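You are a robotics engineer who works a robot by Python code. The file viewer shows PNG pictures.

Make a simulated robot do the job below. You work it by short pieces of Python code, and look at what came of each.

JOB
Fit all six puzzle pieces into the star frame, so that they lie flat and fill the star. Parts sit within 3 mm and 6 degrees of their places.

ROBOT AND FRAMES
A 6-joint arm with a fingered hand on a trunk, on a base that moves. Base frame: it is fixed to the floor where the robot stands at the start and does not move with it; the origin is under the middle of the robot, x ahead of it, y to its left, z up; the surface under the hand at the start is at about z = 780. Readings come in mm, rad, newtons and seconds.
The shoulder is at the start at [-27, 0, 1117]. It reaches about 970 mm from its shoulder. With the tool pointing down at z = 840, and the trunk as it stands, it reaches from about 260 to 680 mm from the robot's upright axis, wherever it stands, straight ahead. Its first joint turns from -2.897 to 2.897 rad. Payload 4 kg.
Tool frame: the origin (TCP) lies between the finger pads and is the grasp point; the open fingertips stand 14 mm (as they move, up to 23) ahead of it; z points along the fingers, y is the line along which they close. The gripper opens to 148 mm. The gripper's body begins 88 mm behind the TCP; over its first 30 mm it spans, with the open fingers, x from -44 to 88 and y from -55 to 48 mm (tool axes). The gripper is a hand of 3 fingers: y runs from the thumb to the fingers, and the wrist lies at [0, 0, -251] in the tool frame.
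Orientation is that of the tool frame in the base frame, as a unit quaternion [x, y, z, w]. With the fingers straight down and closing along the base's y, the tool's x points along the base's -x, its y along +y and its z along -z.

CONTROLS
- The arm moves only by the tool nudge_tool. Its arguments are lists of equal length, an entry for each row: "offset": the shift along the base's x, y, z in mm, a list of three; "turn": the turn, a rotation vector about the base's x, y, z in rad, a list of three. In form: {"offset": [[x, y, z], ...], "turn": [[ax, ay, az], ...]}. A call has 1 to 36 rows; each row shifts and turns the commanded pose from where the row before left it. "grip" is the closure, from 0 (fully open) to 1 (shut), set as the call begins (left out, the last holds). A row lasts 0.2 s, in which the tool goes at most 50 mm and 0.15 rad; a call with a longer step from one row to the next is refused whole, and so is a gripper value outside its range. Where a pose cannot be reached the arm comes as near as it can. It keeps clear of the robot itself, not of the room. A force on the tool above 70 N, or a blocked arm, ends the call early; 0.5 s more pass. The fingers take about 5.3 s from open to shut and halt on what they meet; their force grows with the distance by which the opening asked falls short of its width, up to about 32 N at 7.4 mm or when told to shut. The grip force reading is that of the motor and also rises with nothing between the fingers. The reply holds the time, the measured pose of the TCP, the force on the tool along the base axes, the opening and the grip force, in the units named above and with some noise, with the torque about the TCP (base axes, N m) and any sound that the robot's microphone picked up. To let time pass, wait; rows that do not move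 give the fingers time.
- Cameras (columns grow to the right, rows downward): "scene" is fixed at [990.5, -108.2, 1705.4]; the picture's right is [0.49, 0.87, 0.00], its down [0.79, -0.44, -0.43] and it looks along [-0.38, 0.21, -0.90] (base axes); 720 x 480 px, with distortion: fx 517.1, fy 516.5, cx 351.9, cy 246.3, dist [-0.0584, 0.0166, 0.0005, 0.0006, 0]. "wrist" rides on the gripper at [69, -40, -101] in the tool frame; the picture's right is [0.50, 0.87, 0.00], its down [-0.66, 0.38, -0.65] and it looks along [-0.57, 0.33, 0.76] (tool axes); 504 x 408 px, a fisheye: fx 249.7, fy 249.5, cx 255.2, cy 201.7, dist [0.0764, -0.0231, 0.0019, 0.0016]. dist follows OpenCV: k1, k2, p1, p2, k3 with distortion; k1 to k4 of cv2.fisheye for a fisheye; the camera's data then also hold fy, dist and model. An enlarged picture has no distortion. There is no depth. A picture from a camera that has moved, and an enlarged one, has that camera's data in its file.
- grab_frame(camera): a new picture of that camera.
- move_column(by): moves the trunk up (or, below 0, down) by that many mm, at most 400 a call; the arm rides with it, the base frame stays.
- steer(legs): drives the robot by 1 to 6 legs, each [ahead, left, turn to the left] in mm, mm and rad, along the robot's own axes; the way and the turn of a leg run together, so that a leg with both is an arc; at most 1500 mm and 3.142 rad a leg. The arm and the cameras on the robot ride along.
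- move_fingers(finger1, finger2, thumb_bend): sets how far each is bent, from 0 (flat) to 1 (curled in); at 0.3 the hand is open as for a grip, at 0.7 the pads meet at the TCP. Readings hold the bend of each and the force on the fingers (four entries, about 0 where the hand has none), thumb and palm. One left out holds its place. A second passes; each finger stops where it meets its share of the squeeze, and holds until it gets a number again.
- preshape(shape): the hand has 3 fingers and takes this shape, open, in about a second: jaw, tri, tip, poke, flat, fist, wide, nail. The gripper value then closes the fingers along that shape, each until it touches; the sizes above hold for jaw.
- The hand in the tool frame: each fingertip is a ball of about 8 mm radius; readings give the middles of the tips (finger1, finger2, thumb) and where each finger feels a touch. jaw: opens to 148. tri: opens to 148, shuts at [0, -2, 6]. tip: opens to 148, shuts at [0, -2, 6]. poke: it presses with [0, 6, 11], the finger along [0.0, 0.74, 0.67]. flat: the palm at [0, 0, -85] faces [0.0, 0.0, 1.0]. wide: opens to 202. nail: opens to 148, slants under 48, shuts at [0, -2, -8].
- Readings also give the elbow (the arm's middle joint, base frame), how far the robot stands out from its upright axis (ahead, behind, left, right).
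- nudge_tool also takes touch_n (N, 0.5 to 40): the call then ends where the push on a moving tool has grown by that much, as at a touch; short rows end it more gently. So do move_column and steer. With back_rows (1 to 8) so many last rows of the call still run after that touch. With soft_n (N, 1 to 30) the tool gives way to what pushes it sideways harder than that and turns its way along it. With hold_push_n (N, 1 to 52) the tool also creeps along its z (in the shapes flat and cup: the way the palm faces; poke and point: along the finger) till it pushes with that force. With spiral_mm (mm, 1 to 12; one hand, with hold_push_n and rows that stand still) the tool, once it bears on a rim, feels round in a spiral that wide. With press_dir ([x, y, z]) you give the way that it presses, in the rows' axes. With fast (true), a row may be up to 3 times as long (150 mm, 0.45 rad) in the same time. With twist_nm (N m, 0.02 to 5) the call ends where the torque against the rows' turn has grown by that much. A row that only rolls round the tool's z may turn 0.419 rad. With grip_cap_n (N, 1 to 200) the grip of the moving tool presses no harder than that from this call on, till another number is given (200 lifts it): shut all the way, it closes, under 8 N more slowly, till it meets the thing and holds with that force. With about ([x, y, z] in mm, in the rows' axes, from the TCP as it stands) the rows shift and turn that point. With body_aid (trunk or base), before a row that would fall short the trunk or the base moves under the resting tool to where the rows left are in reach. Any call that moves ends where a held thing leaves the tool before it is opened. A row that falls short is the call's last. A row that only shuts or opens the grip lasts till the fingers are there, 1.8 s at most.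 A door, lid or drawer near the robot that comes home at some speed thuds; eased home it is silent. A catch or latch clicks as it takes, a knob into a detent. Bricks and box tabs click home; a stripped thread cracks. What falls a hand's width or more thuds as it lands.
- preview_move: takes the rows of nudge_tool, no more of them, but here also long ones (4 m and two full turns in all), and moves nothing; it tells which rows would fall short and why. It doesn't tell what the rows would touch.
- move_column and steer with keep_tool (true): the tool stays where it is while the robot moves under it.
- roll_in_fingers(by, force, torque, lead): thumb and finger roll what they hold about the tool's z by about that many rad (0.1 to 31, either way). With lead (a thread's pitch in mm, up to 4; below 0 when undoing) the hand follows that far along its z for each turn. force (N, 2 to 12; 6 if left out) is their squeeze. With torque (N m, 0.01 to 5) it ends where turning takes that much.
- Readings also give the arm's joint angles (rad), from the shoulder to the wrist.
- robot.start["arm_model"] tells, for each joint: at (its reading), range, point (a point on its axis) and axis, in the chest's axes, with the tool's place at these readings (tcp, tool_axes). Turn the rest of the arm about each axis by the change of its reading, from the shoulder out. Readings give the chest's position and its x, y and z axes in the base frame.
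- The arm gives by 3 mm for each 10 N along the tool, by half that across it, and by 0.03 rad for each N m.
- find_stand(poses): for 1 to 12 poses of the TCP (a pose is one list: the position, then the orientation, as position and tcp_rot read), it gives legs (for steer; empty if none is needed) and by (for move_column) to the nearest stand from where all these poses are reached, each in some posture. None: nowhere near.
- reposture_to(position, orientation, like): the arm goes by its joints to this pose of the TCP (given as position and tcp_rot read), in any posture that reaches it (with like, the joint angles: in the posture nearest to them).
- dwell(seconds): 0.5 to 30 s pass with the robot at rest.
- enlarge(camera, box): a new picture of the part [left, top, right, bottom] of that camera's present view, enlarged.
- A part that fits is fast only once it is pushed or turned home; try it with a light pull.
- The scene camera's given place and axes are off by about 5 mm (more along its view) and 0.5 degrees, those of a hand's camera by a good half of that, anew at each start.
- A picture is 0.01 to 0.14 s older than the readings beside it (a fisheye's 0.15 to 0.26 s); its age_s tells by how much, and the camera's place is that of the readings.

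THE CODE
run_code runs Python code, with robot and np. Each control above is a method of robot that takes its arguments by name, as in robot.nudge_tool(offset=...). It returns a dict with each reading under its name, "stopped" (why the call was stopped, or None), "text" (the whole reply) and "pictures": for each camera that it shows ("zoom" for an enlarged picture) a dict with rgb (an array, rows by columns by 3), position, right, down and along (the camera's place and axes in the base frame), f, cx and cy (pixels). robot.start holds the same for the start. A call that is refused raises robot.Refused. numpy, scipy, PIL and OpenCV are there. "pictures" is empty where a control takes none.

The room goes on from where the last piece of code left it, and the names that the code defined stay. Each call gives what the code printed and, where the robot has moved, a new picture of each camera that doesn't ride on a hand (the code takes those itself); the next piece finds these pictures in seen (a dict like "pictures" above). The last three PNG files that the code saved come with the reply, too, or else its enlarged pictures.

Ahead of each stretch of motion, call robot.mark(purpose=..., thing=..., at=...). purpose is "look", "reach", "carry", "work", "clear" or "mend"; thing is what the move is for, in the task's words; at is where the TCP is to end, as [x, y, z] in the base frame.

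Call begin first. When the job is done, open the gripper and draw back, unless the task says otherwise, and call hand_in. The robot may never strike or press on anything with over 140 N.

Request:
begin()

```text
The code runs in /workdir/runs/start0.
time_s: 0.0
position: [462.6, -32.2, 1048.8]
tcp_rot: [0.0, 1.0, 0.0, 0.001]
contact_force: [-0.5, -0.4, -0.7]
wrist_torque: [0.03, 0.01, 0.01]
grip_width: 148.1
grasp_force: 0.1
shape: jaw
bend: [0.3, 0.3, 0.3]
finger forces: [0.1, 0.0, 0.1, 0.0, 0.0, 0.0]
fingertips: [[70.8, 40.6, 6.3], [-71.2, 40.8, 6.1], [-0.6, -82.2, 6.1]]
joint angles: [0.07, 0.25, 0.0, 1.738, 0.012, 1.014, -1.646]
elbow: [151.6, -11.1, 1449.6]
trunk travel left (down, up): [-267.0, 50.0]
robot x, y, heading: [-0.1, -3.0, 0.003]
stands out: [546.0, 283.0, 341.0, 260.0]
chest position: [-56.1, 0.4, 1121.3]
chest axes: [[0.9902, 0.0, -0.1399], [0.0, 1.0, 0.0], [0.1399, 0.0, 0.9902]]
at 0 s; pictures: scene
```

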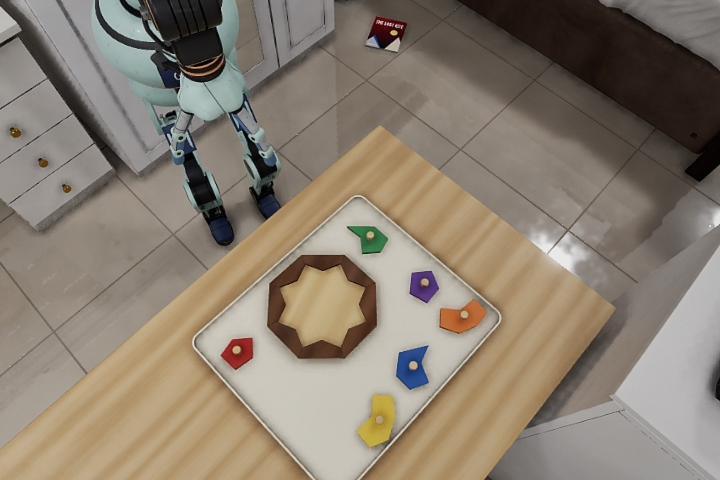

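```python
import numpy as np, cv2
from PIL import Image
print(robot.start.keys())
print(robot.start['arm_model'])
for k,v in robot.start['pictures'].items():
    print(k,{a:b for a,b in v.items() if a!='rgb'})
z=robot.enlarge(camera='scene',box=[180,180,520,480])
print(z['text'])
print({a:b for a,b in z['pictures']['zoom'].items() if a!='rgb'}, z['pictures']['zoom']['rgb'].shape)
w=robot.grab_frame(camera='wrist')
print(w['text'])
print({a:b for a,b in w['pictures']['wrist'].items() if a!='rgb'})
Image.fromarray(z['pictures']['zoom']['rgb']).save('a.png')
Image.fromarray(w['pictures']['wrist']['rgb']).save('b.png')
```

```text
dict_keys(['stopped', 'text', 'time_s', 'position', 'tcp_rot', 'contact_force', 'wrist_torque', 'grip_width', 'grasp_force', 'shape', 'bend', 'finger forces', 'fingertips', 'joint angles', 'elbow', 'trunk travel left (down, up)', 'robot x, y, heading', 'stands out', 'chest position', 'chest axes', 'pictures', 'arm_model'])
{'at': [0.06999, 0.24906, 0.0, 1.73887, 0.01152, 1.01351, -1.64619], 'range': [[-2.86234, 2.86234], [-1.46608, 2.05949], [0.0, 0.0], [0.03491, 2.56563], [-2.86234, 2.86234], [-2.00713, 2.00713], [-3.00197, 3.00197]], 'point': [[30.0, 0.0, -167.5], [30.0, 0.0, 0.0], [57.6, -1.9, 108.9], [158.8, -9.0, 353.5], [275.0, -17.2, 343.4], [489.4, -32.2, 248.2], [499.2, -32.2, 178.9]], 'axis': [[0.0, 0.0, -1.0], [0.0698, 0.9976, 0.0], [0.0, 0.0, 0.0], [0.0698, 0.9976, 0.0], [0.912, -0.0639, -0.4051], [0.0745, 0.9972, 0.0106], [0.1401, 0.0, -0.9901]], 'slides': [False, False, False, False, False, False, False], 'tcp': [524.5, -32.2, 0.0], 'tool_axes': [[-0.9901, 0.0, -0.1401], [0.0, 1.0, 0.0], [0.1401, 0.0, -0.9901]]}
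scene {'position': array([ 990.5, -108.2, 1705.4]), 'right': array([0.4898, 0.8718, 0.    ]), 'down': array([ 0.7857, -0.4414, -0.4334]), 'along': array([-0.3778,  0.2123, -0.9012]), 'f': 517.1, 'cx': 351.9, 'cy': 246.3, 'fy': 516.5, 'dist': array([-0.0584,  0.0166,  0.0005,  0.0006,  0.    ]), 'model': 'radial', 'age_s': 0.062}
wrist {'position': array([ 396.,  -70., 1150.]), 'right': array([-4.999e-01,  8.661e-01, -4.000e-04]), 'down': array([0.6554, 0.3786, 0.6535]), 'along': array([ 0.5661,  0.3264, -0.757 ]), 'f': 249.7, 'cx': 255.2, 'cy': 201.7, 'fy': 249.5, 'dist': array([ 0.0764, -0.0231,  0.0019,  0.0016]), 'model': 'fisheye', 'age_s': 0.213}
1.58 times; it has an f, cx and cy of its own
{'position': array([ 990.5, -108.2, 1705.4]), 'right': array([0.4898, 0.8718, 0.    ]), 'down': array([ 0.7857, -0.4414, -0.4334]), 'along': array([-0.3778,  0.2123, -0.9012]), 'f': 817.6, 'cx': 363.3, 'cy': 105.7, 'age_s': 0.062} (482, 720, 3)
taken
{'position': array([ 396.,  -70., 1150.]), 'right': array([-4.999e-01,  8.661e-01, -4.000e-04]), 'down': array([0.6554, 0.3786, 0.6535]), 'along': array([ 0.5661,  0.3264, -0.757 ]), 'f': 249.7, 'cx': 255.2, 'cy': 201.7, 'fy': 249.5, 'dist': array([ 0.0764, -0.0231,  0.0019,  0.0016]), 'model': 'fisheye', 'age_s': 0.213}
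at 0 s; pictures: a.png, b.png
```

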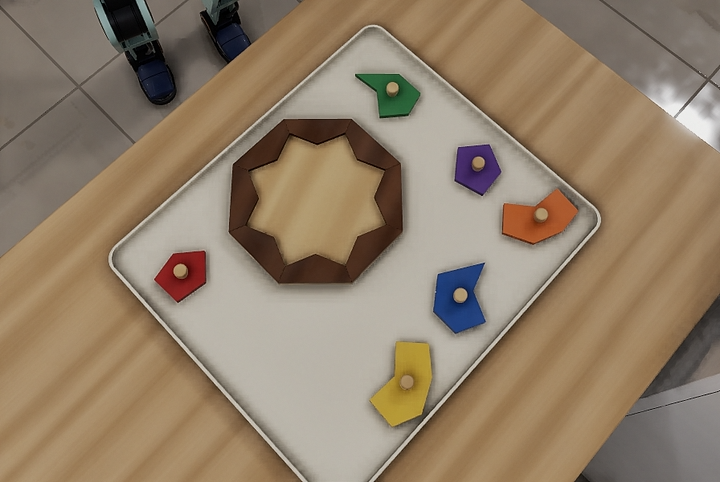

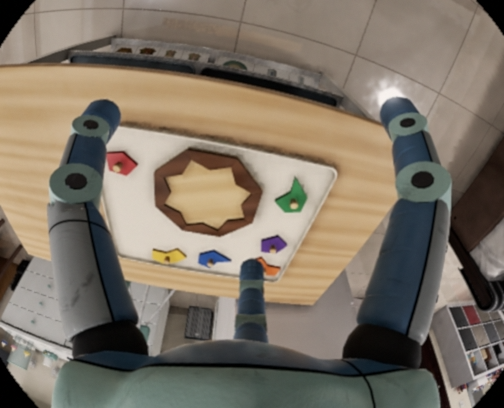

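```python
cent={'red':(238,353),'green':(369,239),'purple':(424,286),'orange':(463,316),'blue':(413,367),'yellow':(378,420)}
Z={}
for k,(u,v) in cent.items():
    r=robot.enlarge(camera='scene',box=[u-60,v-40,u+60,v+40])
    Z[k]=r['pictures']['zoom']; print(k,r['text'],Z[k]['rgb'].shape,Z[k]['f'])
r=robot.enlarge(camera='scene',box=[232,246,412,366]); Z['star']=r['pictures']['zoom']; print(r['text'])
Image.fromarray(Z['star']['rgb']).resize((1440,960),Image.LANCZOS).save('a.png')
def pad(a): 
    o=np.zeros((500,720,3),np.uint8); o[:min(500,a.shape[0]),:a.shape[1]]=a[:500]; return o
ks=list(cent)
Image.fromarray(np.vstack([np.hstack([pad(Z[k]['rgb']) for k in ks[i:i+2]]) for i in (0,2,4)])).save('b.png')
```

```text
red 5.91 times; it has an f, cx and cy of its own (482, 720, 3) 3053.9
green 5.99 times; it has an f, cx and cy of its own (482, 720, 3) 3097.3
purple 5.97 times; it has an f, cx and cy of its own (482, 720, 3) 3088.4
orange 5.93 times; it has an f, cx and cy of its own (482, 720, 3) 3066.8
blue 5.93 times; it has an f, cx and cy of its own (482, 720, 3) 3068.6
yellow 5.89 times; it has an f, cx and cy of its own (482, 720, 3) 3046.2
3.98 times; it has an f, cx and cy of its own
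at 0 s; pictures: a.png, b.png
```

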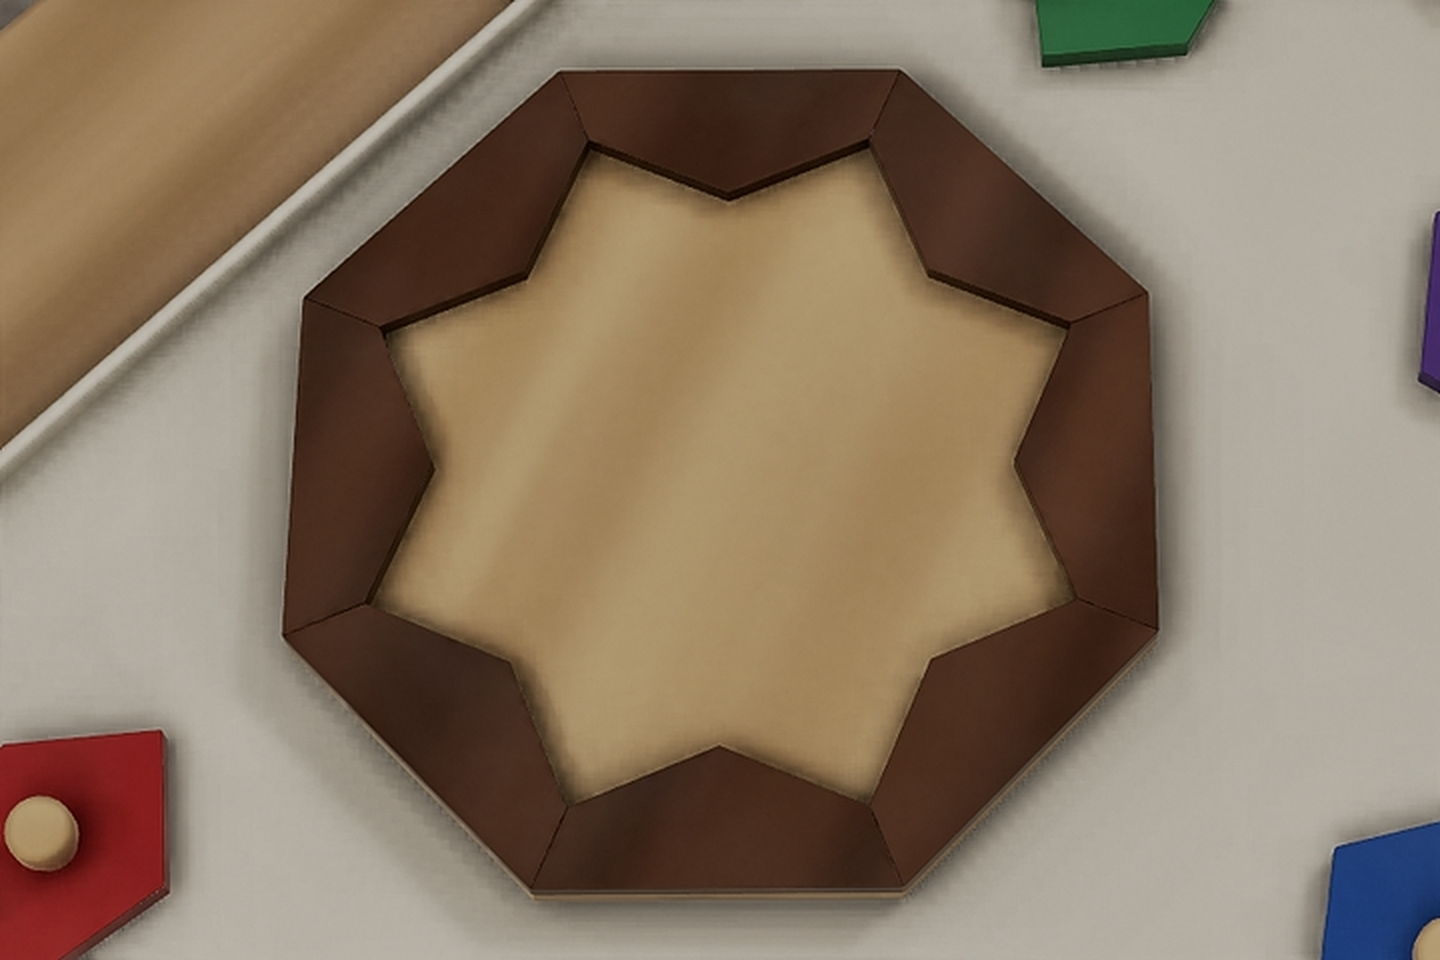

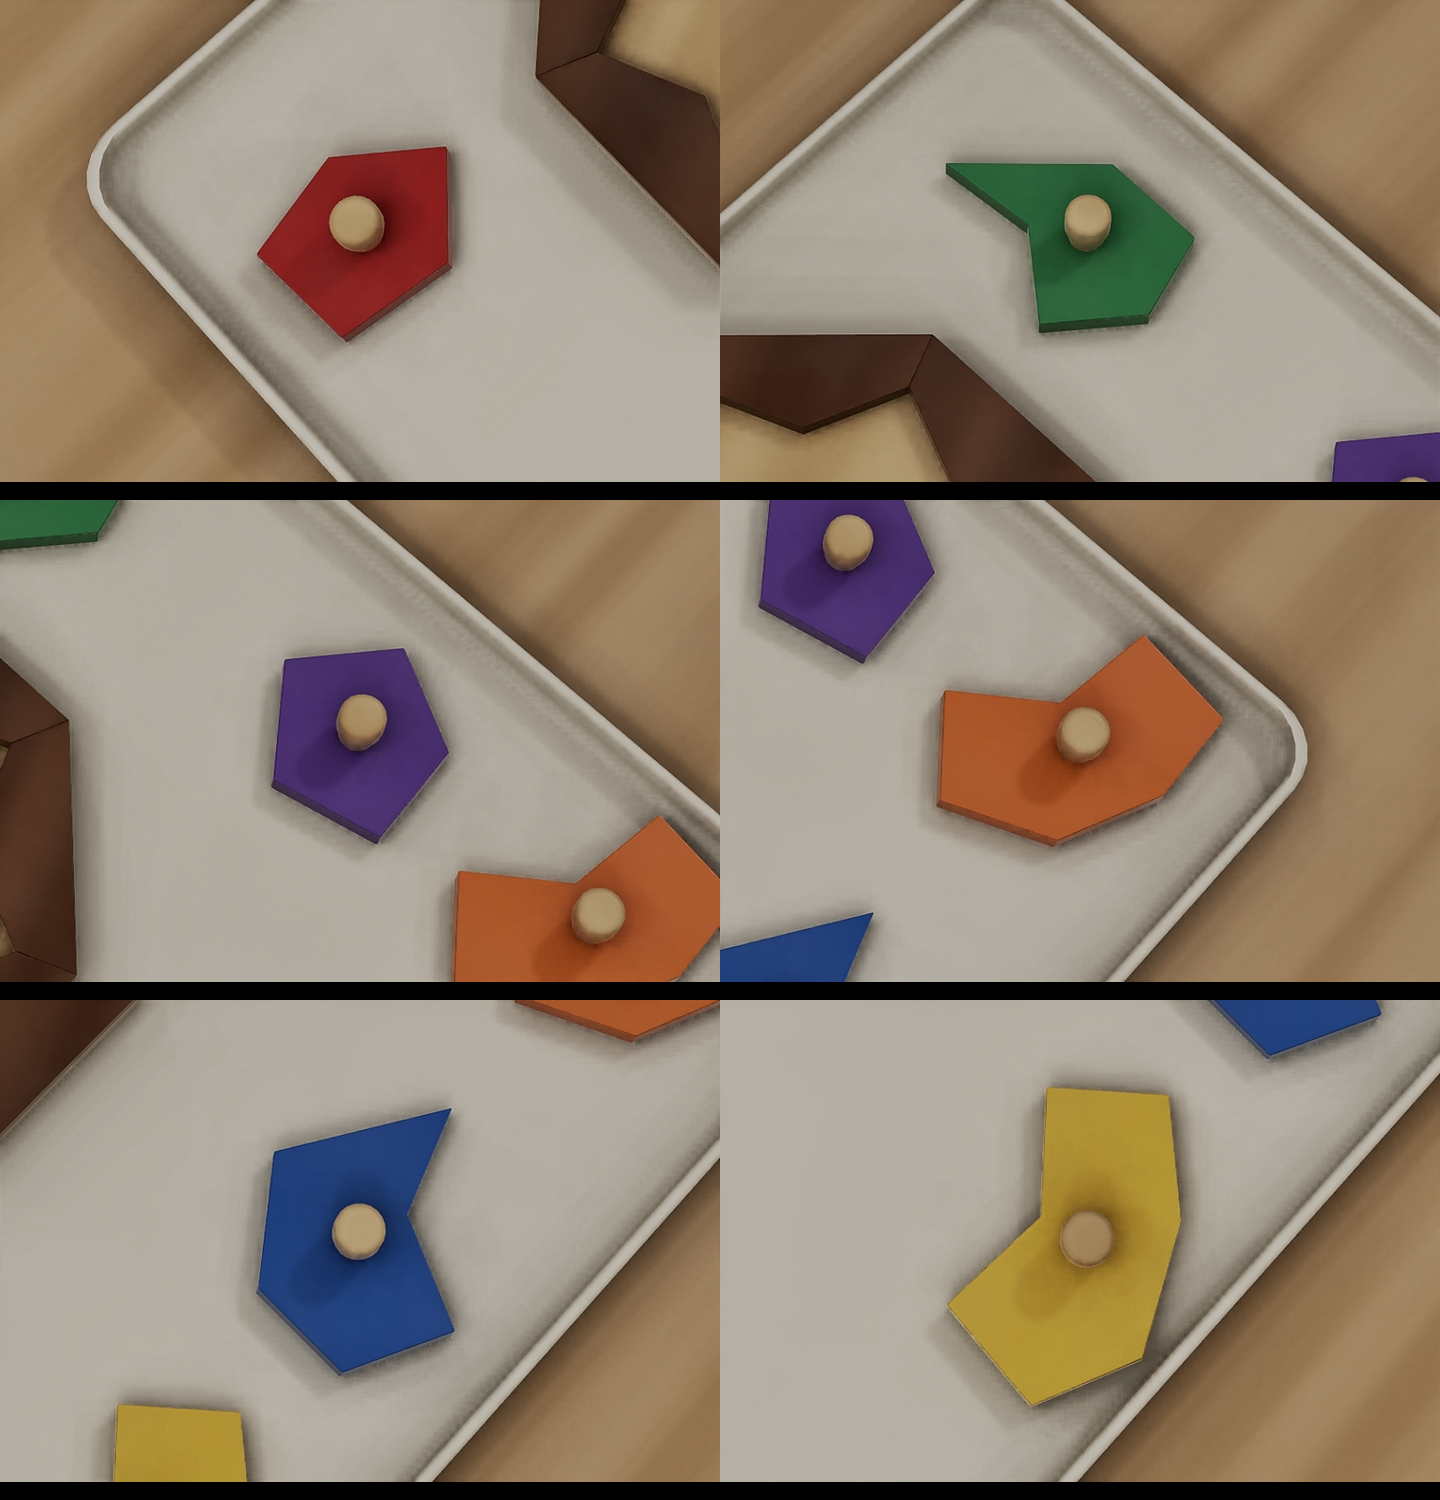

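```python
W={}
for k,b in {'star':[145,138,275,243],'all':[90,110,340,312],'green':[250,165,334,233],'low':[145,215,245,296]}.items():
    r=robot.enlarge(camera='wrist',box=b); W[k]=r['pictures']['zoom']; print(k,r['text'],W[k]['rgb'].shape,{a:b for a,b in W[k].items() if a!='rgb'})
ims=[cv2.resize(W[k]['rgb'],(756,612),interpolation=cv2.INTER_CUBIC) for k in W]
Image.fromarray(np.vstack([np.hstack(ims[:2]),np.hstack(ims[2:])])).save('a.png')
```

```text
star 3.64 times; it has an f, cx and cy of its own (504, 504, 3) {'position': array([ 396.,  -70., 1150.]), 'right': array([-4.999e-01,  8.661e-01, -4.000e-04]), 'down': array([0.6554, 0.3786, 0.6535]), 'along': array([ 0.5661,  0.3264, -0.757 ]), 'f': 908.1, 'cx': 430.3, 'cy': 296.4, 'age_s': 0.213}
all 1.72 times; it has an f, cx and cy of its own (504, 504, 3) {'position': array([ 396.,  -70., 1150.]), 'right': array([-4.999e-01,  8.661e-01, -4.000e-04]), 'down': array([0.6554, 0.3786, 0.6535]), 'along': array([ 0.5661,  0.3264, -0.757 ]), 'f': 430.2, 'cx': 344.5, 'cy': 230.4, 'age_s': 0.213}
green 5.82 times; it has an f, cx and cy of its own (504, 504, 3) {'position': array([ 396.,  -70., 1150.]), 'right': array([-4.999e-01,  8.661e-01, -4.000e-04]), 'down': array([0.6554, 0.3786, 0.6535]), 'along': array([ 0.5661,  0.3264, -0.757 ]), 'f': 1454.5, 'cx': 30.1, 'cy': 268.4, 'age_s': 0.213}
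low 4.54 times; it has an f, cx and cy of its own (504, 504, 3) {'position': array([ 396.,  -70., 1150.]), 'right': array([-4.999e-01,  8.661e-01, -4.000e-04]), 'down': array([0.6554, 0.3786, 0.6535]), 'along': array([ 0.5661,  0.3264, -0.757 ]), 'f': 1134.4, 'cx': 550.0, 'cy': -14.0, 'age_s': 0.213}
at 0 s; pictures: a.png
```

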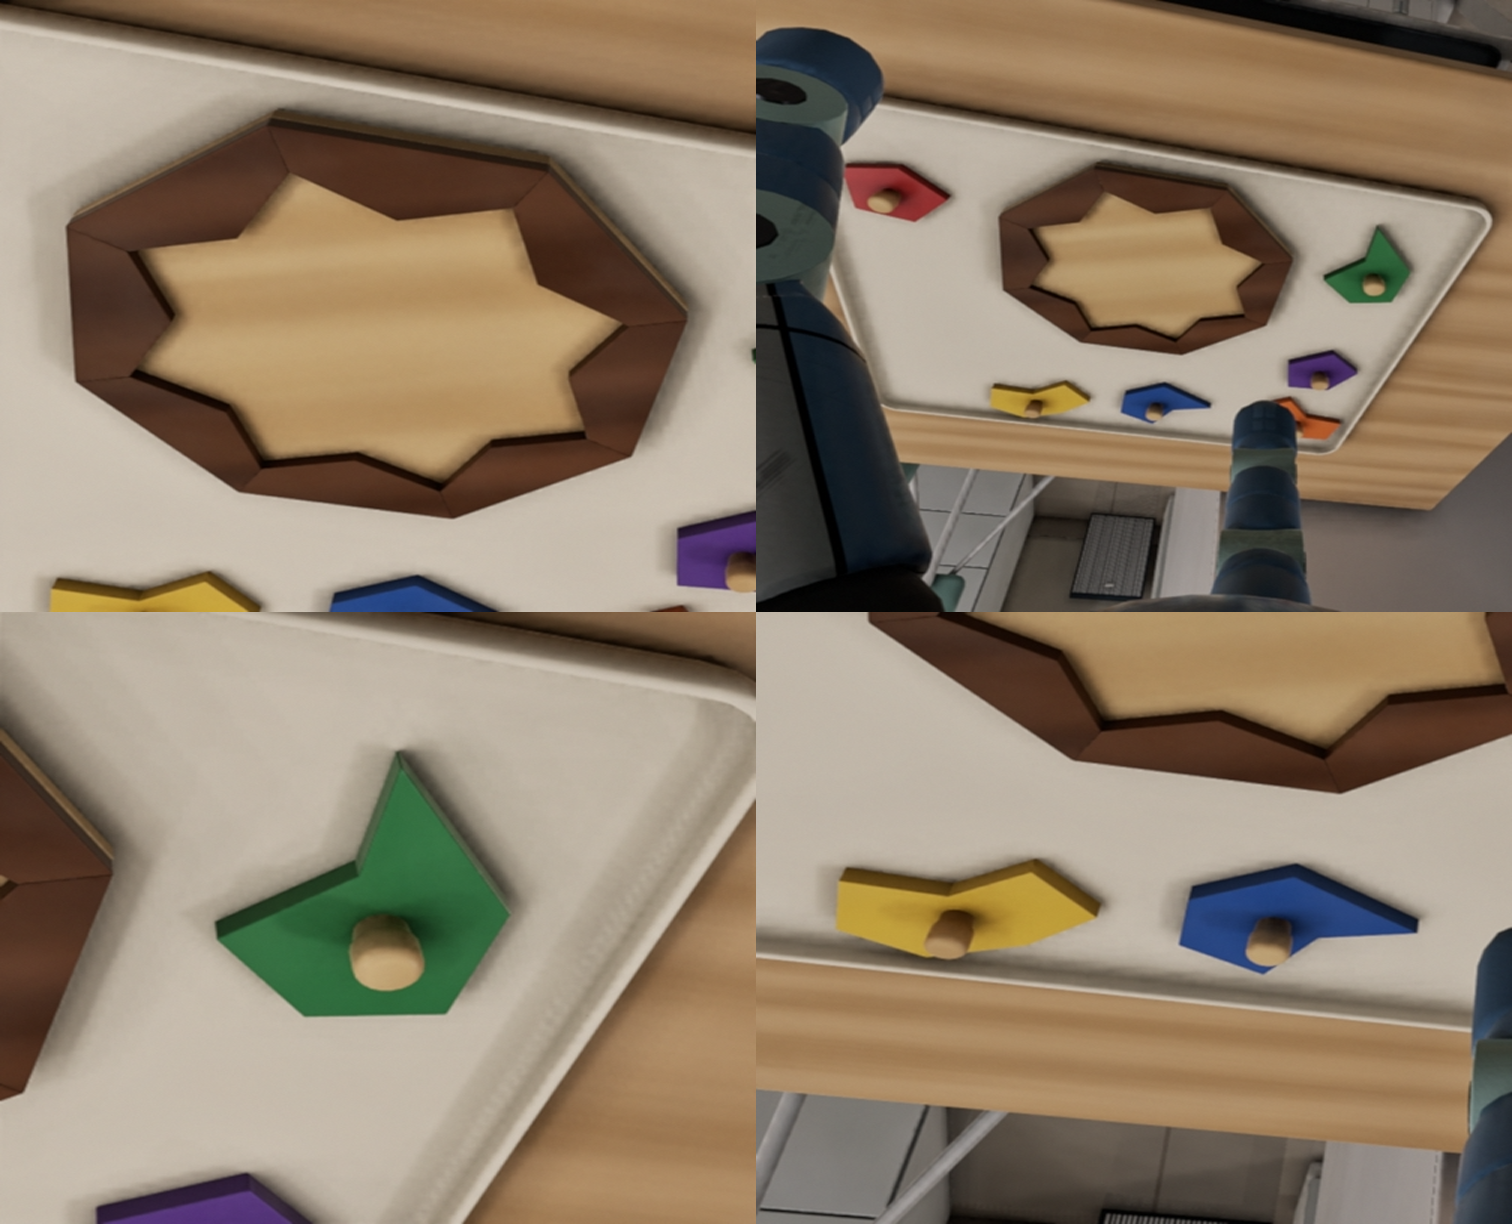

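```python
from scipy.spatial.transform import Rotation as Rot
from scipy.optimize import least_squares
from scipy.ndimage import map_coordinates, gaussian_filter
np.set_printoptions(precision=2,suppress=True,linewidth=160)
def Rcam(p):
    M=np.array([p['right'],p['down'],p['along']]).T
    U,_,Vt=np.linalg.svd(M); return U@Vt
def ray(p,uv):
    uv=np.atleast_2d(np.array(uv,float))
    d=np.c_[(uv[:,0]-p['cx'])/p['f'],(uv[:,1]-p['cy'])/p['f'],np.ones(len(uv))]@Rcam(p).T
    return d/np.linalg.norm(d,axis=1)[:,None]
def bp(p,uv,z):
    d=ray(p,uv); o=np.array(p['position'],float); t=(z-o[2])/d[:,2]; return o+d*t[:,None]
def proj(p,X):
    X=np.atleast_2d(X); c=(X-p['position'])@Rcam(p)
    return np.c_[p['cx']+p['f']*c[:,0]/c[:,2],p['cy']+p['f']*c[:,1]/c[:,2]]
def tri(p1,uv1,p2,uv2):
    d1=ray(p1,uv1)[0];d2=ray(p2,uv2)[0];o1=p1['position'];o2=p2['position']
    t=np.linalg.lstsq(np.c_[d1,-d2],o2-o1,rcond=None)[0]
    a=o1+t[0]*d1;b=o2+t[1]*d2
    return (a+b)/2,a-b
PX={'red':[(329,157),(446,147),(448,261),(344,337),(258,254)],
'green':[(226,163),(393,164),(474,238),(428,315),(320,323),(309,227)],
'purple':[(285,160),(404,148),(448,252),(379,334),(273,279)],
'orange':[(226,190),(341,203),(426,135),(502,218),(445,294),(336,339),(220,300)],
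'blue':[(274,152),(451,108),(408,213),(454,330),(343,371),(259,289)],
'yellow':[(328,88),(448,95),(460,219),(422,357),(312,405),(228,305),(322,217)]}
starin=np.array([(589,140),(729,192),(870,138),(929,269),(1071,322),(1015,462),(1077,598),(931,659),(870,803),(719,746),(569,806),(511,661),(366,602),(432,465),(381,327),(525,272)])/2-0.25
starout=np.array([(560,72),(900,70),(1147,292),(1158,629),(904,887),(531,889),(283,634),(304,297)])/2-0.25
s=np.array([504/756,504/612])
wo=np.array([(686,320),(632,456),(453,518),(240,492),(76,381),(67,227),(272,125),(551,169)])*s
for i in range(8):
    X,e=tri(Z['star'],starout[(i+1)%8],W['star'],wo[i]); print(X,e)
wg=(np.array([(401,765),(509,915),(446,1014),(304,1016),(217,938),(359,874)])-[0,612])*s
for i in range(6):
    X,e=tri(Z['green'],PX['green'][i],W['green'],wg[i]); print('g',X,e)
print(tri(Z['green'],(368,215),W['green'],(np.array([389,967])-[0,612])*s))
```

```text
[624.6   78.99 811.7 ] [-0.83  4.08  1.21]
[701.79 102.6  809.35] [-0.7   3.23  0.99]
[772.7   64.29 808.2 ] [-0.31  2.13  0.49]
[795.62 -12.76 808.23] [ 0.01 -0.31 -0.04]
[756.31 -83.75 809.48] [-0.07 -1.49 -0.02]
[ 678.47 -106.16  812.47] [-0.18 -2.01  0.06]
[607.63 -67.57 813.44] [-0.05 -1.38 -0.04]
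[585.07   8.92 812.43] [-0.19  1.94  0.34]
g [571.43 113.2  806.96] [-1.53  5.46  2.08]
g [598.52 160.81 806.13] [-1.97  5.65  2.57]
g [633.97 170.89 804.72] [-1.66  4.81  2.16]
g [650.09 144.12 804.69] [-1.26  4.26  1.68]
g [635.77 112.25 805.44] [-1.11  4.42  1.53]
g [604.   126.29 804.66] [-1.35  4.68  1.81]
(array([616.26, 140.69, 819.9 ]), array([-1.58,  5.01,  2.1 ]))
at 0 s; pictures: none, as the robot has not moved
```

```python
def edge_pts(img,a,b,hw=3.0,n=None,trim=0.12,sig=0.7,mode='any',ref=None):
    a=np.array(a,float);b=np.array(b,float);L=np.linalg.norm(b-a);t=(b-a)/L;nn=np.array([t[1],-t[0]])
    n=n or max(6,int(L*(1-2*trim)/2))
    ss=np.linspace(trim,1-trim,n); off=np.arange(-hw,hw+0.01,0.25)
    P=a[None,None]+ss[:,None,None]*(b-a)[None,None]+off[None,:,None]*nn[None,None]
    V=np.stack([map_coordinates(img[...,c],[P[...,1],P[...,0]],order=1,mode='nearest') for c in range(img.shape[2])],-1)
    V=gaussian_filter(V,(1.0,sig*4,0),mode='nearest')
    G=np.linalg.norm(np.gradient(V,axis=1),axis=2)
    out=[];st=[]
    for i in range(n):
        j=np.argmax(G[i]); 
        if j==0 or j==len(off)-1: continue
        d=0.5*(G[i,j-1]-G[i,j+1])/(G[i,j-1]-2*G[i,j]+G[i,j+1]-1e-9)
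        out.append(a+ss[i]*(b-a)+(off[j]+d*0.25)*nn); st.append(G[i,j])
    return np.array(out),np.array(st)
def fitline(P):
    for it in range(3):
        c=P.mean(0);u,s,vt=np.linalg.svd(P-c);n=vt[1];r=(P-c)@n
        k=np.abs(r)<max(0.3,2*np.std(r))
        if k.sum()>3:P=P[k]
    return np.r_[n,-n@c],np.std(r)
def refine(img,poly,hw=2.5):
    img=img.astype(float);poly=np.array(poly,float);N=len(poly)
    for it in range(2):
        Ls=[fitline(edge_pts(img,poly[i],poly[(i+1)%N],hw)[0]) for i in range(N)]
        q=[]
        for i in range(N):
            x=np.cross(Ls[i-1][0],Ls[i][0]);q.append(x[:2]/x[2])
        poly=np.array(q)
    return poly,[l[1] for l in Ls]
RP={}
for k in PX:
    RP[k],sd=refine(Z[k]['rgb'],PX[k]); print(k,np.abs(RP[k]-PX[k]).max(),np.array(sd))
RP['starin'],sd=refine(Z['star']['rgb'],starin,1.5);print(np.abs(RP['starin']-starin).max(),np.array(sd))
RP['starout'],sd=refine(Z['star']['rgb'],starout,1.5);print(np.abs(RP['starout']-starout).max(),np.array(sd))
def area(P): return 0.5*np.sum(P[:,0]*np.roll(P[:,1],-1)-P[:,1]*np.roll(P[:,0],-1))
def desc(P):
    if area(P)<0:P=P[::-1]
    e=np.roll(P,-1,0)-P;L=np.linalg.norm(e,axis=1);a=np.arctan2(e[:,1],e[:,0])
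    ang=180-np.degrees((a-np.roll(a,1)+np.pi)%(2*np.pi)-np.pi)
    print(' area',round(area(P)),'len',L,'ang',ang)
for k in PX:
    P=bp(Z[k],RP[k],791)[:,:2];print(k,P.mean(0));desc(P)
for k in ['starin','starout']:
    P=bp(Z['star'],RP[k],795)[:,:2];print(k,P.mean(0),np.linalg.norm(P-P.mean(0),axis=1));desc(P)
sc=robot.start['pictures']['scene']
def und(p,uv):
    K=np.array([[p['f'],0,p['cx']],[0,p['fy'],p['cy']],[0,0,1]]);uv=np.array(uv,float).reshape(-1,1,2)
    x=cv2.undistortPoints(uv,K,p['dist']) if p['model']=='radial' else cv2.fisheye.undistortPoints(uv,K,p['dist'])
    return x.reshape(-1,2)*p['f']+[p['cx'],p['cy']]
print('table',bp(sc,und(sc,[(381,126),(615,309),(0,449),(490,475)]),780))
print('tray',bp(sc,und(sc,[(358,193),(504,318),(190,342)]),790))
```

```text
red 3.611251776449194 [0.04 0.16 0.39 0.09 0.03]
green 3.2990658050782713 [0.09 0.04 0.05 0.07 0.05 0.07]
purple 2.5752248024989512 [0.03 0.06 0.09 0.04 0.06]
orange 2.726368800658406 [0.05 0.06 0.02 0.08 0.06 0.06 0.77]
blue 1.5307157722657507 [0.04 0.08 0.06 0.04 0.04 0.06]
yellow 3.55795895522499 [0.1  0.09 0.12 0.78 0.03 0.19 0.4 ]
2.587283559281616 [0.07 0.04 0.15 0.07 0.06 0.76 0.04 0.06 0.59 0.05 0.11 0.08 0.34 0.2  0.05 0.08]
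2.6510904074446557 [0.1  0.03 0.13 0.07 0.11 0.   0.06 0.02]
red [ 690.1  -173.58]
 area 2226 len [37.36 37.56 35.84 36.13 35.33] ang [ 99.36 101.95 121.11  90.07 127.5 ]
green [608.03 144.74]
 area 2795 len [36.5  36.52 31.7  38.28 55.87 35.58] ang [224.49  89.57 125.3  106.31 134.77  39.57]
purple [744.91 186.38]
 area 2522 len [38.09 36.5  37.82 38.9  41.12] ang [112.87  98.91 122.34 102.31 103.58]
orange [831.95 215.85]
 area 3469 len [37.25 37.35 31.88 35.77 36.26 35.72 35.73] ang [102.47 137.31 154.14 100.49  89.57 225.33  90.68]
blue [868.63  86.25]
 area 3094 len [33.9  35.88 36.52 35.66 55.99 41.37] ang [127.24 114.59  90.01 225.06  50.67 112.44]
yellow [914.53 -14.62]
 area 3544 len [36.59 36.23 34.45 38.35 35.29 35.32 36.37] ang [223.95  90.33 107.58 132.33 157.67  97.57  90.58]
starin [684.75   0.12] [89.01 67.94 89.1  67.93 88.51 68.19 88.59 68.19 87.63 68.71 88.78 68.17 88.89 67.76 88.92 68.18]
 area 18496 len [36.6  36.79 37.02 36.86 37.   35.36 37.51 34.7  36.23 37.53 35.93 36.24 37.28 37.18 37.03 36.97] ang [224.84  89.54 225.92  89.91 223.88  90.87 220.66  94.28 225.11  91.51 223.2   90.31 225.25  89.54 225.22  89.94]
starout [685.     0.19] [109.17 108.71 108.34 108.62 109.03 108.45 108.47 109.04]
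 area 33435 len [82.62 85.1  81.6  83.02 83.35 83.44 83.26 83.33] ang [134.94 134.93 135.26 134.9  135.07 135.21 134.99 134.71]
table [[ 372.89  313.7   780.  ]
 [ 962.96  481.16  780.  ]
 [ 643.2  -606.29  780.  ]
 [1081.29  103.04  780.  ]]
tray [[ 506.11  178.43  790.  ]
 [ 873.09  280.66  790.  ]
 [ 630.94 -243.6   790.  ]]
at 0 s; pictures: none, as the robot has not moved
```

```python
def crop(img,box,s):
    return cv2.resize(img[box[1]:box[3],box[0]:box[2]],None,fx=s,fy=s,interpolation=cv2.INTER_CUBIC)
Image.fromarray(crop(Z['green']['rgb'],(210,145,490,345),5)).save('a.png')
Image.fromarray(crop(W['low']['rgb'],(30,180,470,320),3.4)).save('b.png')
Image.fromarray(crop(Z['red']['rgb'],(240,130,470,355),5)).save('c.png')
```

```text
at 0 s; pictures: a.png, b.png, c.png
```

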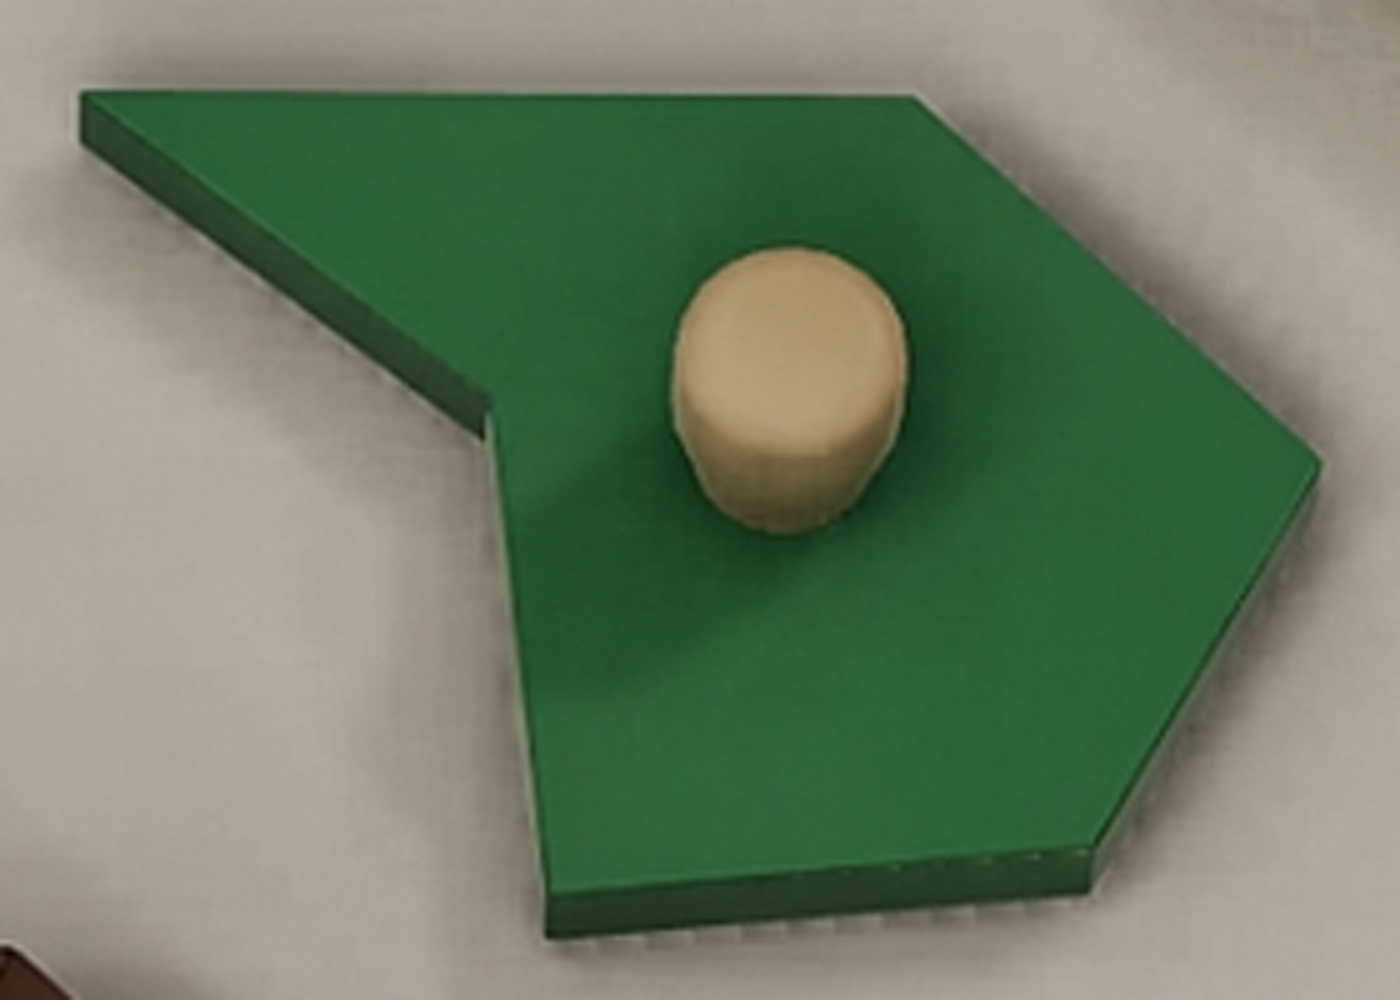

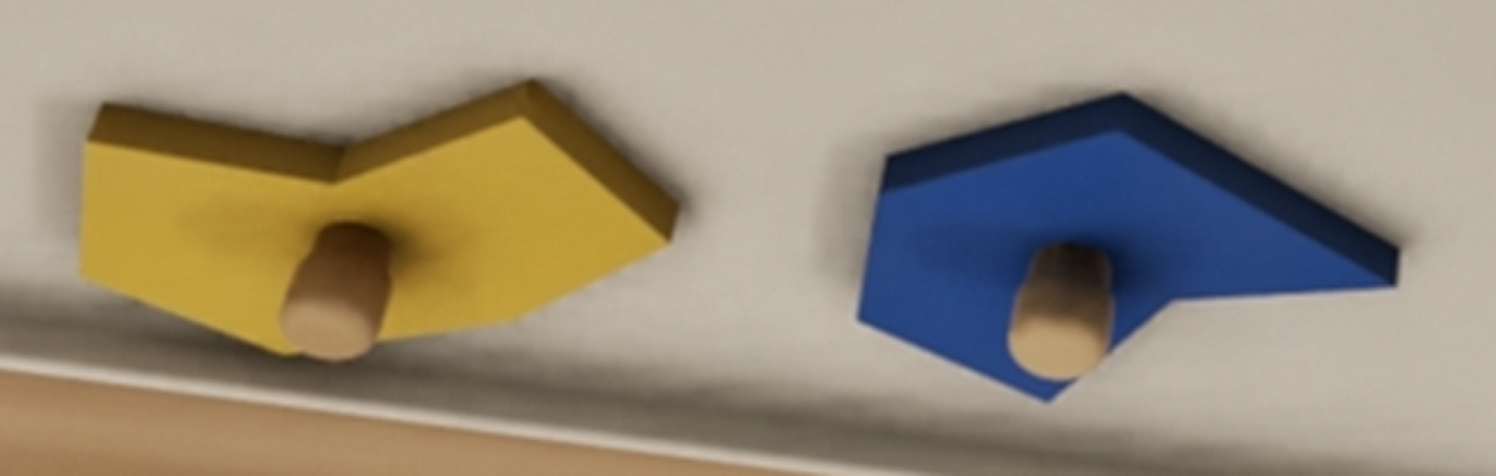

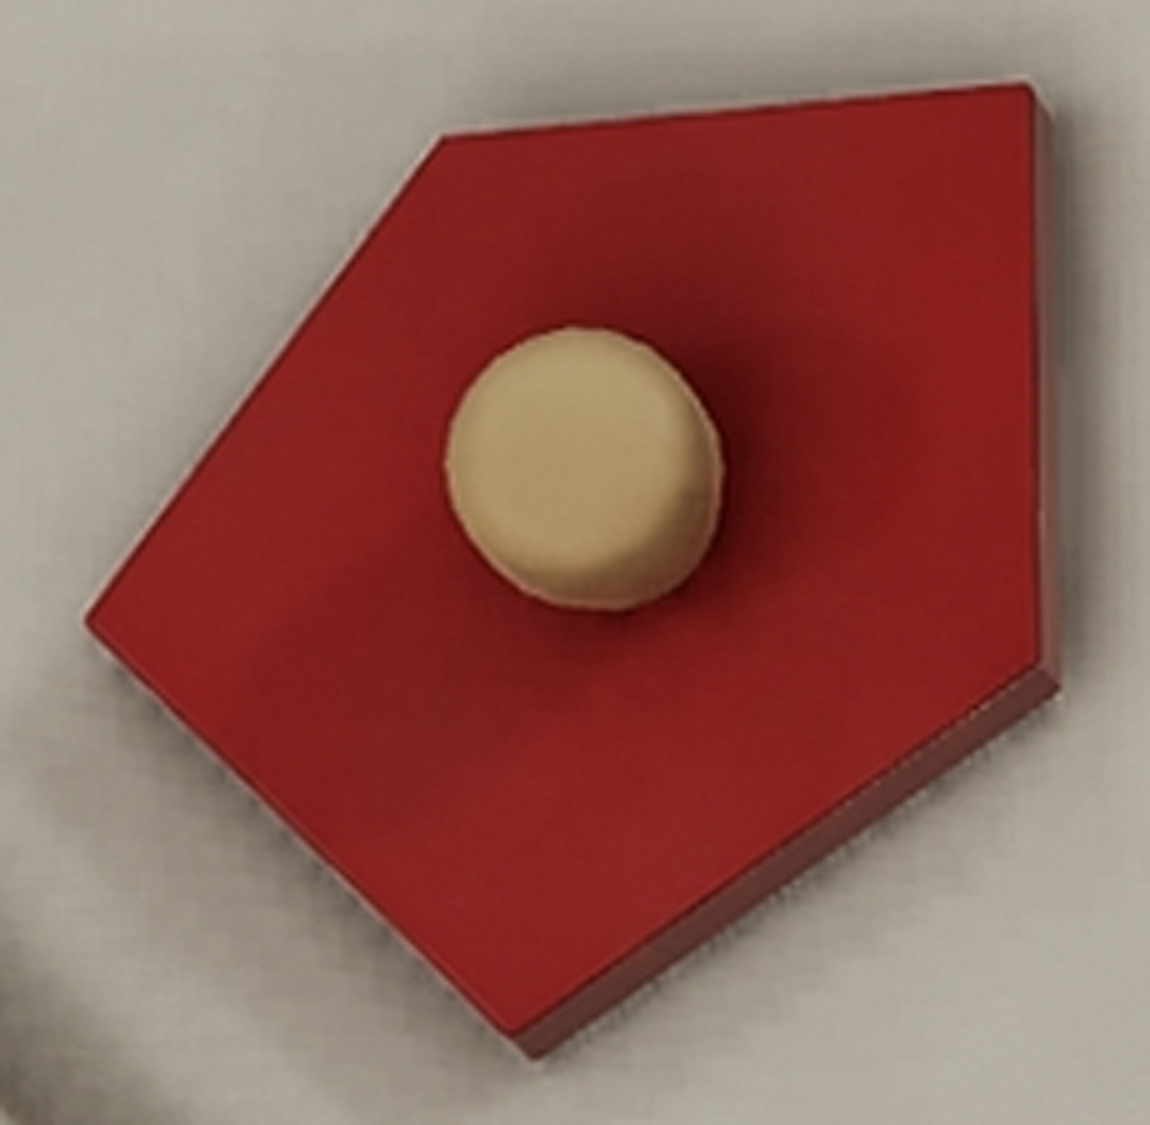

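```python
def first_edge(img,a,b,nn,hw=4.0,trim=0.1,thr=4.0,nseg=8,sig=0.5):
    # nn: direction from the top face outward. returns points of the first marked colour change
    a=np.array(a,float);b=np.array(b,float);L=np.linalg.norm(b-a)
    m=max(3,int(L*(1-2*trim)/nseg)); ss=np.linspace(trim,1-trim,nseg*m); off=np.arange(-hw,hw+0.01,0.25)
    P=a[None,None]+ss[:,None,None]*(b-a)[None,None]+off[None,:,None]*nn[None,None]
    V=np.stack([map_coordinates(img[...,c],[P[...,1],P[...,0]],order=1,mode='nearest') for c in range(3)],-1)
    V=V.reshape(nseg,m,len(off),3).mean(1); sm=ss.reshape(nseg,m).mean(1)
    V=gaussian_filter(V,(0,sig*4,0),mode='nearest');G=np.linalg.norm(np.gradient(V,axis=1),axis=2)*4
    out=[]
    for i in range(nseg):
        g=G[i]
        for j in range(1,len(off)-1):
            if g[j]>=g[j-1] and g[j]>g[j+1] and g[j]>max(thr,0.3*g.max()):
                d=0.5*(g[j-1]-g[j+1])/(g[j-1]-2*g[j]+g[j+1]);out.append(a+sm[i]*(b-a)+(off[j]+d*.25)*nn);break
    return np.array(out)
def refine2(img,poly,hw=3,hole=False):
    img=img.astype(float);poly=np.array(poly,float);N=len(poly);sg=np.sign(area(poly))*(-1 if hole else 1)
    for it in range(2):
        Ls=[]
        for i in range(N):
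            a,b=poly[i],poly[(i+1)%N];t=(b-a)/np.linalg.norm(b-a)
            Ls.append(fitline(first_edge(img,a,b,sg*np.array([t[1],-t[0]]),hw)))
        poly=np.array([(lambda x:x[:2]/x[2])(np.cross(Ls[i-1][0],Ls[i][0])) for i in range(N)])
    return poly,np.array([l[1] for l in Ls])
tiles=[]
for k in PX:
    RP[k],sd=refine2(Z[k]['rgb'],PX[k]); print(k,np.abs(RP[k]-PX[k]).max().round(1),sd)
    P=bp(Z[k],RP[k],791)[:,:2];desc(P)
RP['starin'],sd=refine2(Z['star']['rgb'],starin,2,True);print(sd)
RP['starout'],sd=refine2(Z['star']['rgb'],starout,2);print(sd)
for k in ['starin','starout']:
    P=bp(Z['star'],RP[k],795)[:,:2];print(k,P.mean(0),np.linalg.norm(P-P.mean(0),axis=1));desc(P)
def ov(k,s=4):
    lo=np.maximum(RP[k].min(0).astype(int)-10,0);hi=RP[k].max(0).astype(int)+14
    im=crop(Z[k]['rgb'],(*lo,*hi),s).copy()
    for q in RP[k]:cv2.circle(im,tuple(np.round((q-lo+.5)*s-.5).astype(int)),2,(255,255,255),-1)
    return im
for f,k in zip('abc',['orange','blue','yellow']):Image.fromarray(ov(k)).save(f+'.png')
```

```text
red 3.3 [0.02 0.08 0.02 0.08 0.03]
 area 2207 len [37.52 37.05 35.84 35.77 35.32] ang [ 99.38 101.23 122.17  89.72 127.5 ]
green 3.4 [0.12 0.03 0.06 0.05 0.04 0.68]
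 area 2771 len [36.54 35.81 32.25 37.73 55.44 35.22] ang [224.06  89.55 125.47 106.14 134.81  39.97]
purple 1.8 [0.02 0.05 0.43 0.03 0.03]
 area 2493 len [36.96 36.49 38.09 38.25 41.48] ang [112.83 100.02 121.14 102.3  103.71]
orange 2.1 [0.03 0.5  0.58 0.05 0.06 0.03 0.07]
 area 3448 len [36.88 37.29 31.36 35.31 36.51 35.64 35.83] ang [103.2  137.3  154.16 101.62  89.48 224.32  89.92]
blue 2.9 [0.03 0.05 0.02 0.04 0.03 0.77]
 area 3055 len [33.92 35.61 36.03 35.65 55.74 40.85] ang [127.14 114.44  90.03 225.04  50.69 112.66]
yellow 2.0 [0.09 0.05 0.11 0.04 0.06 0.14 0.18]
 area 3496 len [35.72 35.37 33.65 38.74 35.31 35.17 36.35] ang [223.72  90.41 109.84 130.02 157.64  97.54  90.83]
[0.05 0.03 0.09 0.02 0.05 0.1  0.02 0.05 0.96 0.02 0.1  0.06 0.11 0.14 0.03 0.06]
[0.06 0.01 0.09 0.07 0.15 0.06 0.04 0.  ]
starin [684.78   0.14] [89.03 67.95 89.06 67.92 88.5  68.12 89.17 68.17 87.98 68.68 88.9  68.11 88.85 67.9  89.01 68.21]
 area 18524 len [36.64 36.54 37.18 36.96 36.84 35.63 37.44 35.15 37.2  37.4  36.06 36.23 37.3  37.15 36.97 37.03] ang [224.81  89.4  225.6   90.36 224.37  90.42 221.46  93.36 225.09  90.1  224.69  90.31 225.14  89.65 225.28  89.95]
starout [685.    -0.02] [109.24 108.86 108.54 108.75 109.   108.87 108.61 108.93]
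 area 33512 len [83.57 83.28 83.23 83.04 83.31 83.4  83.21 83.45] ang [134.92 135.26 134.95 134.88 135.07 135.23 135.06 134.64]
at 0 s; pictures: a.png, b.png, c.png
```

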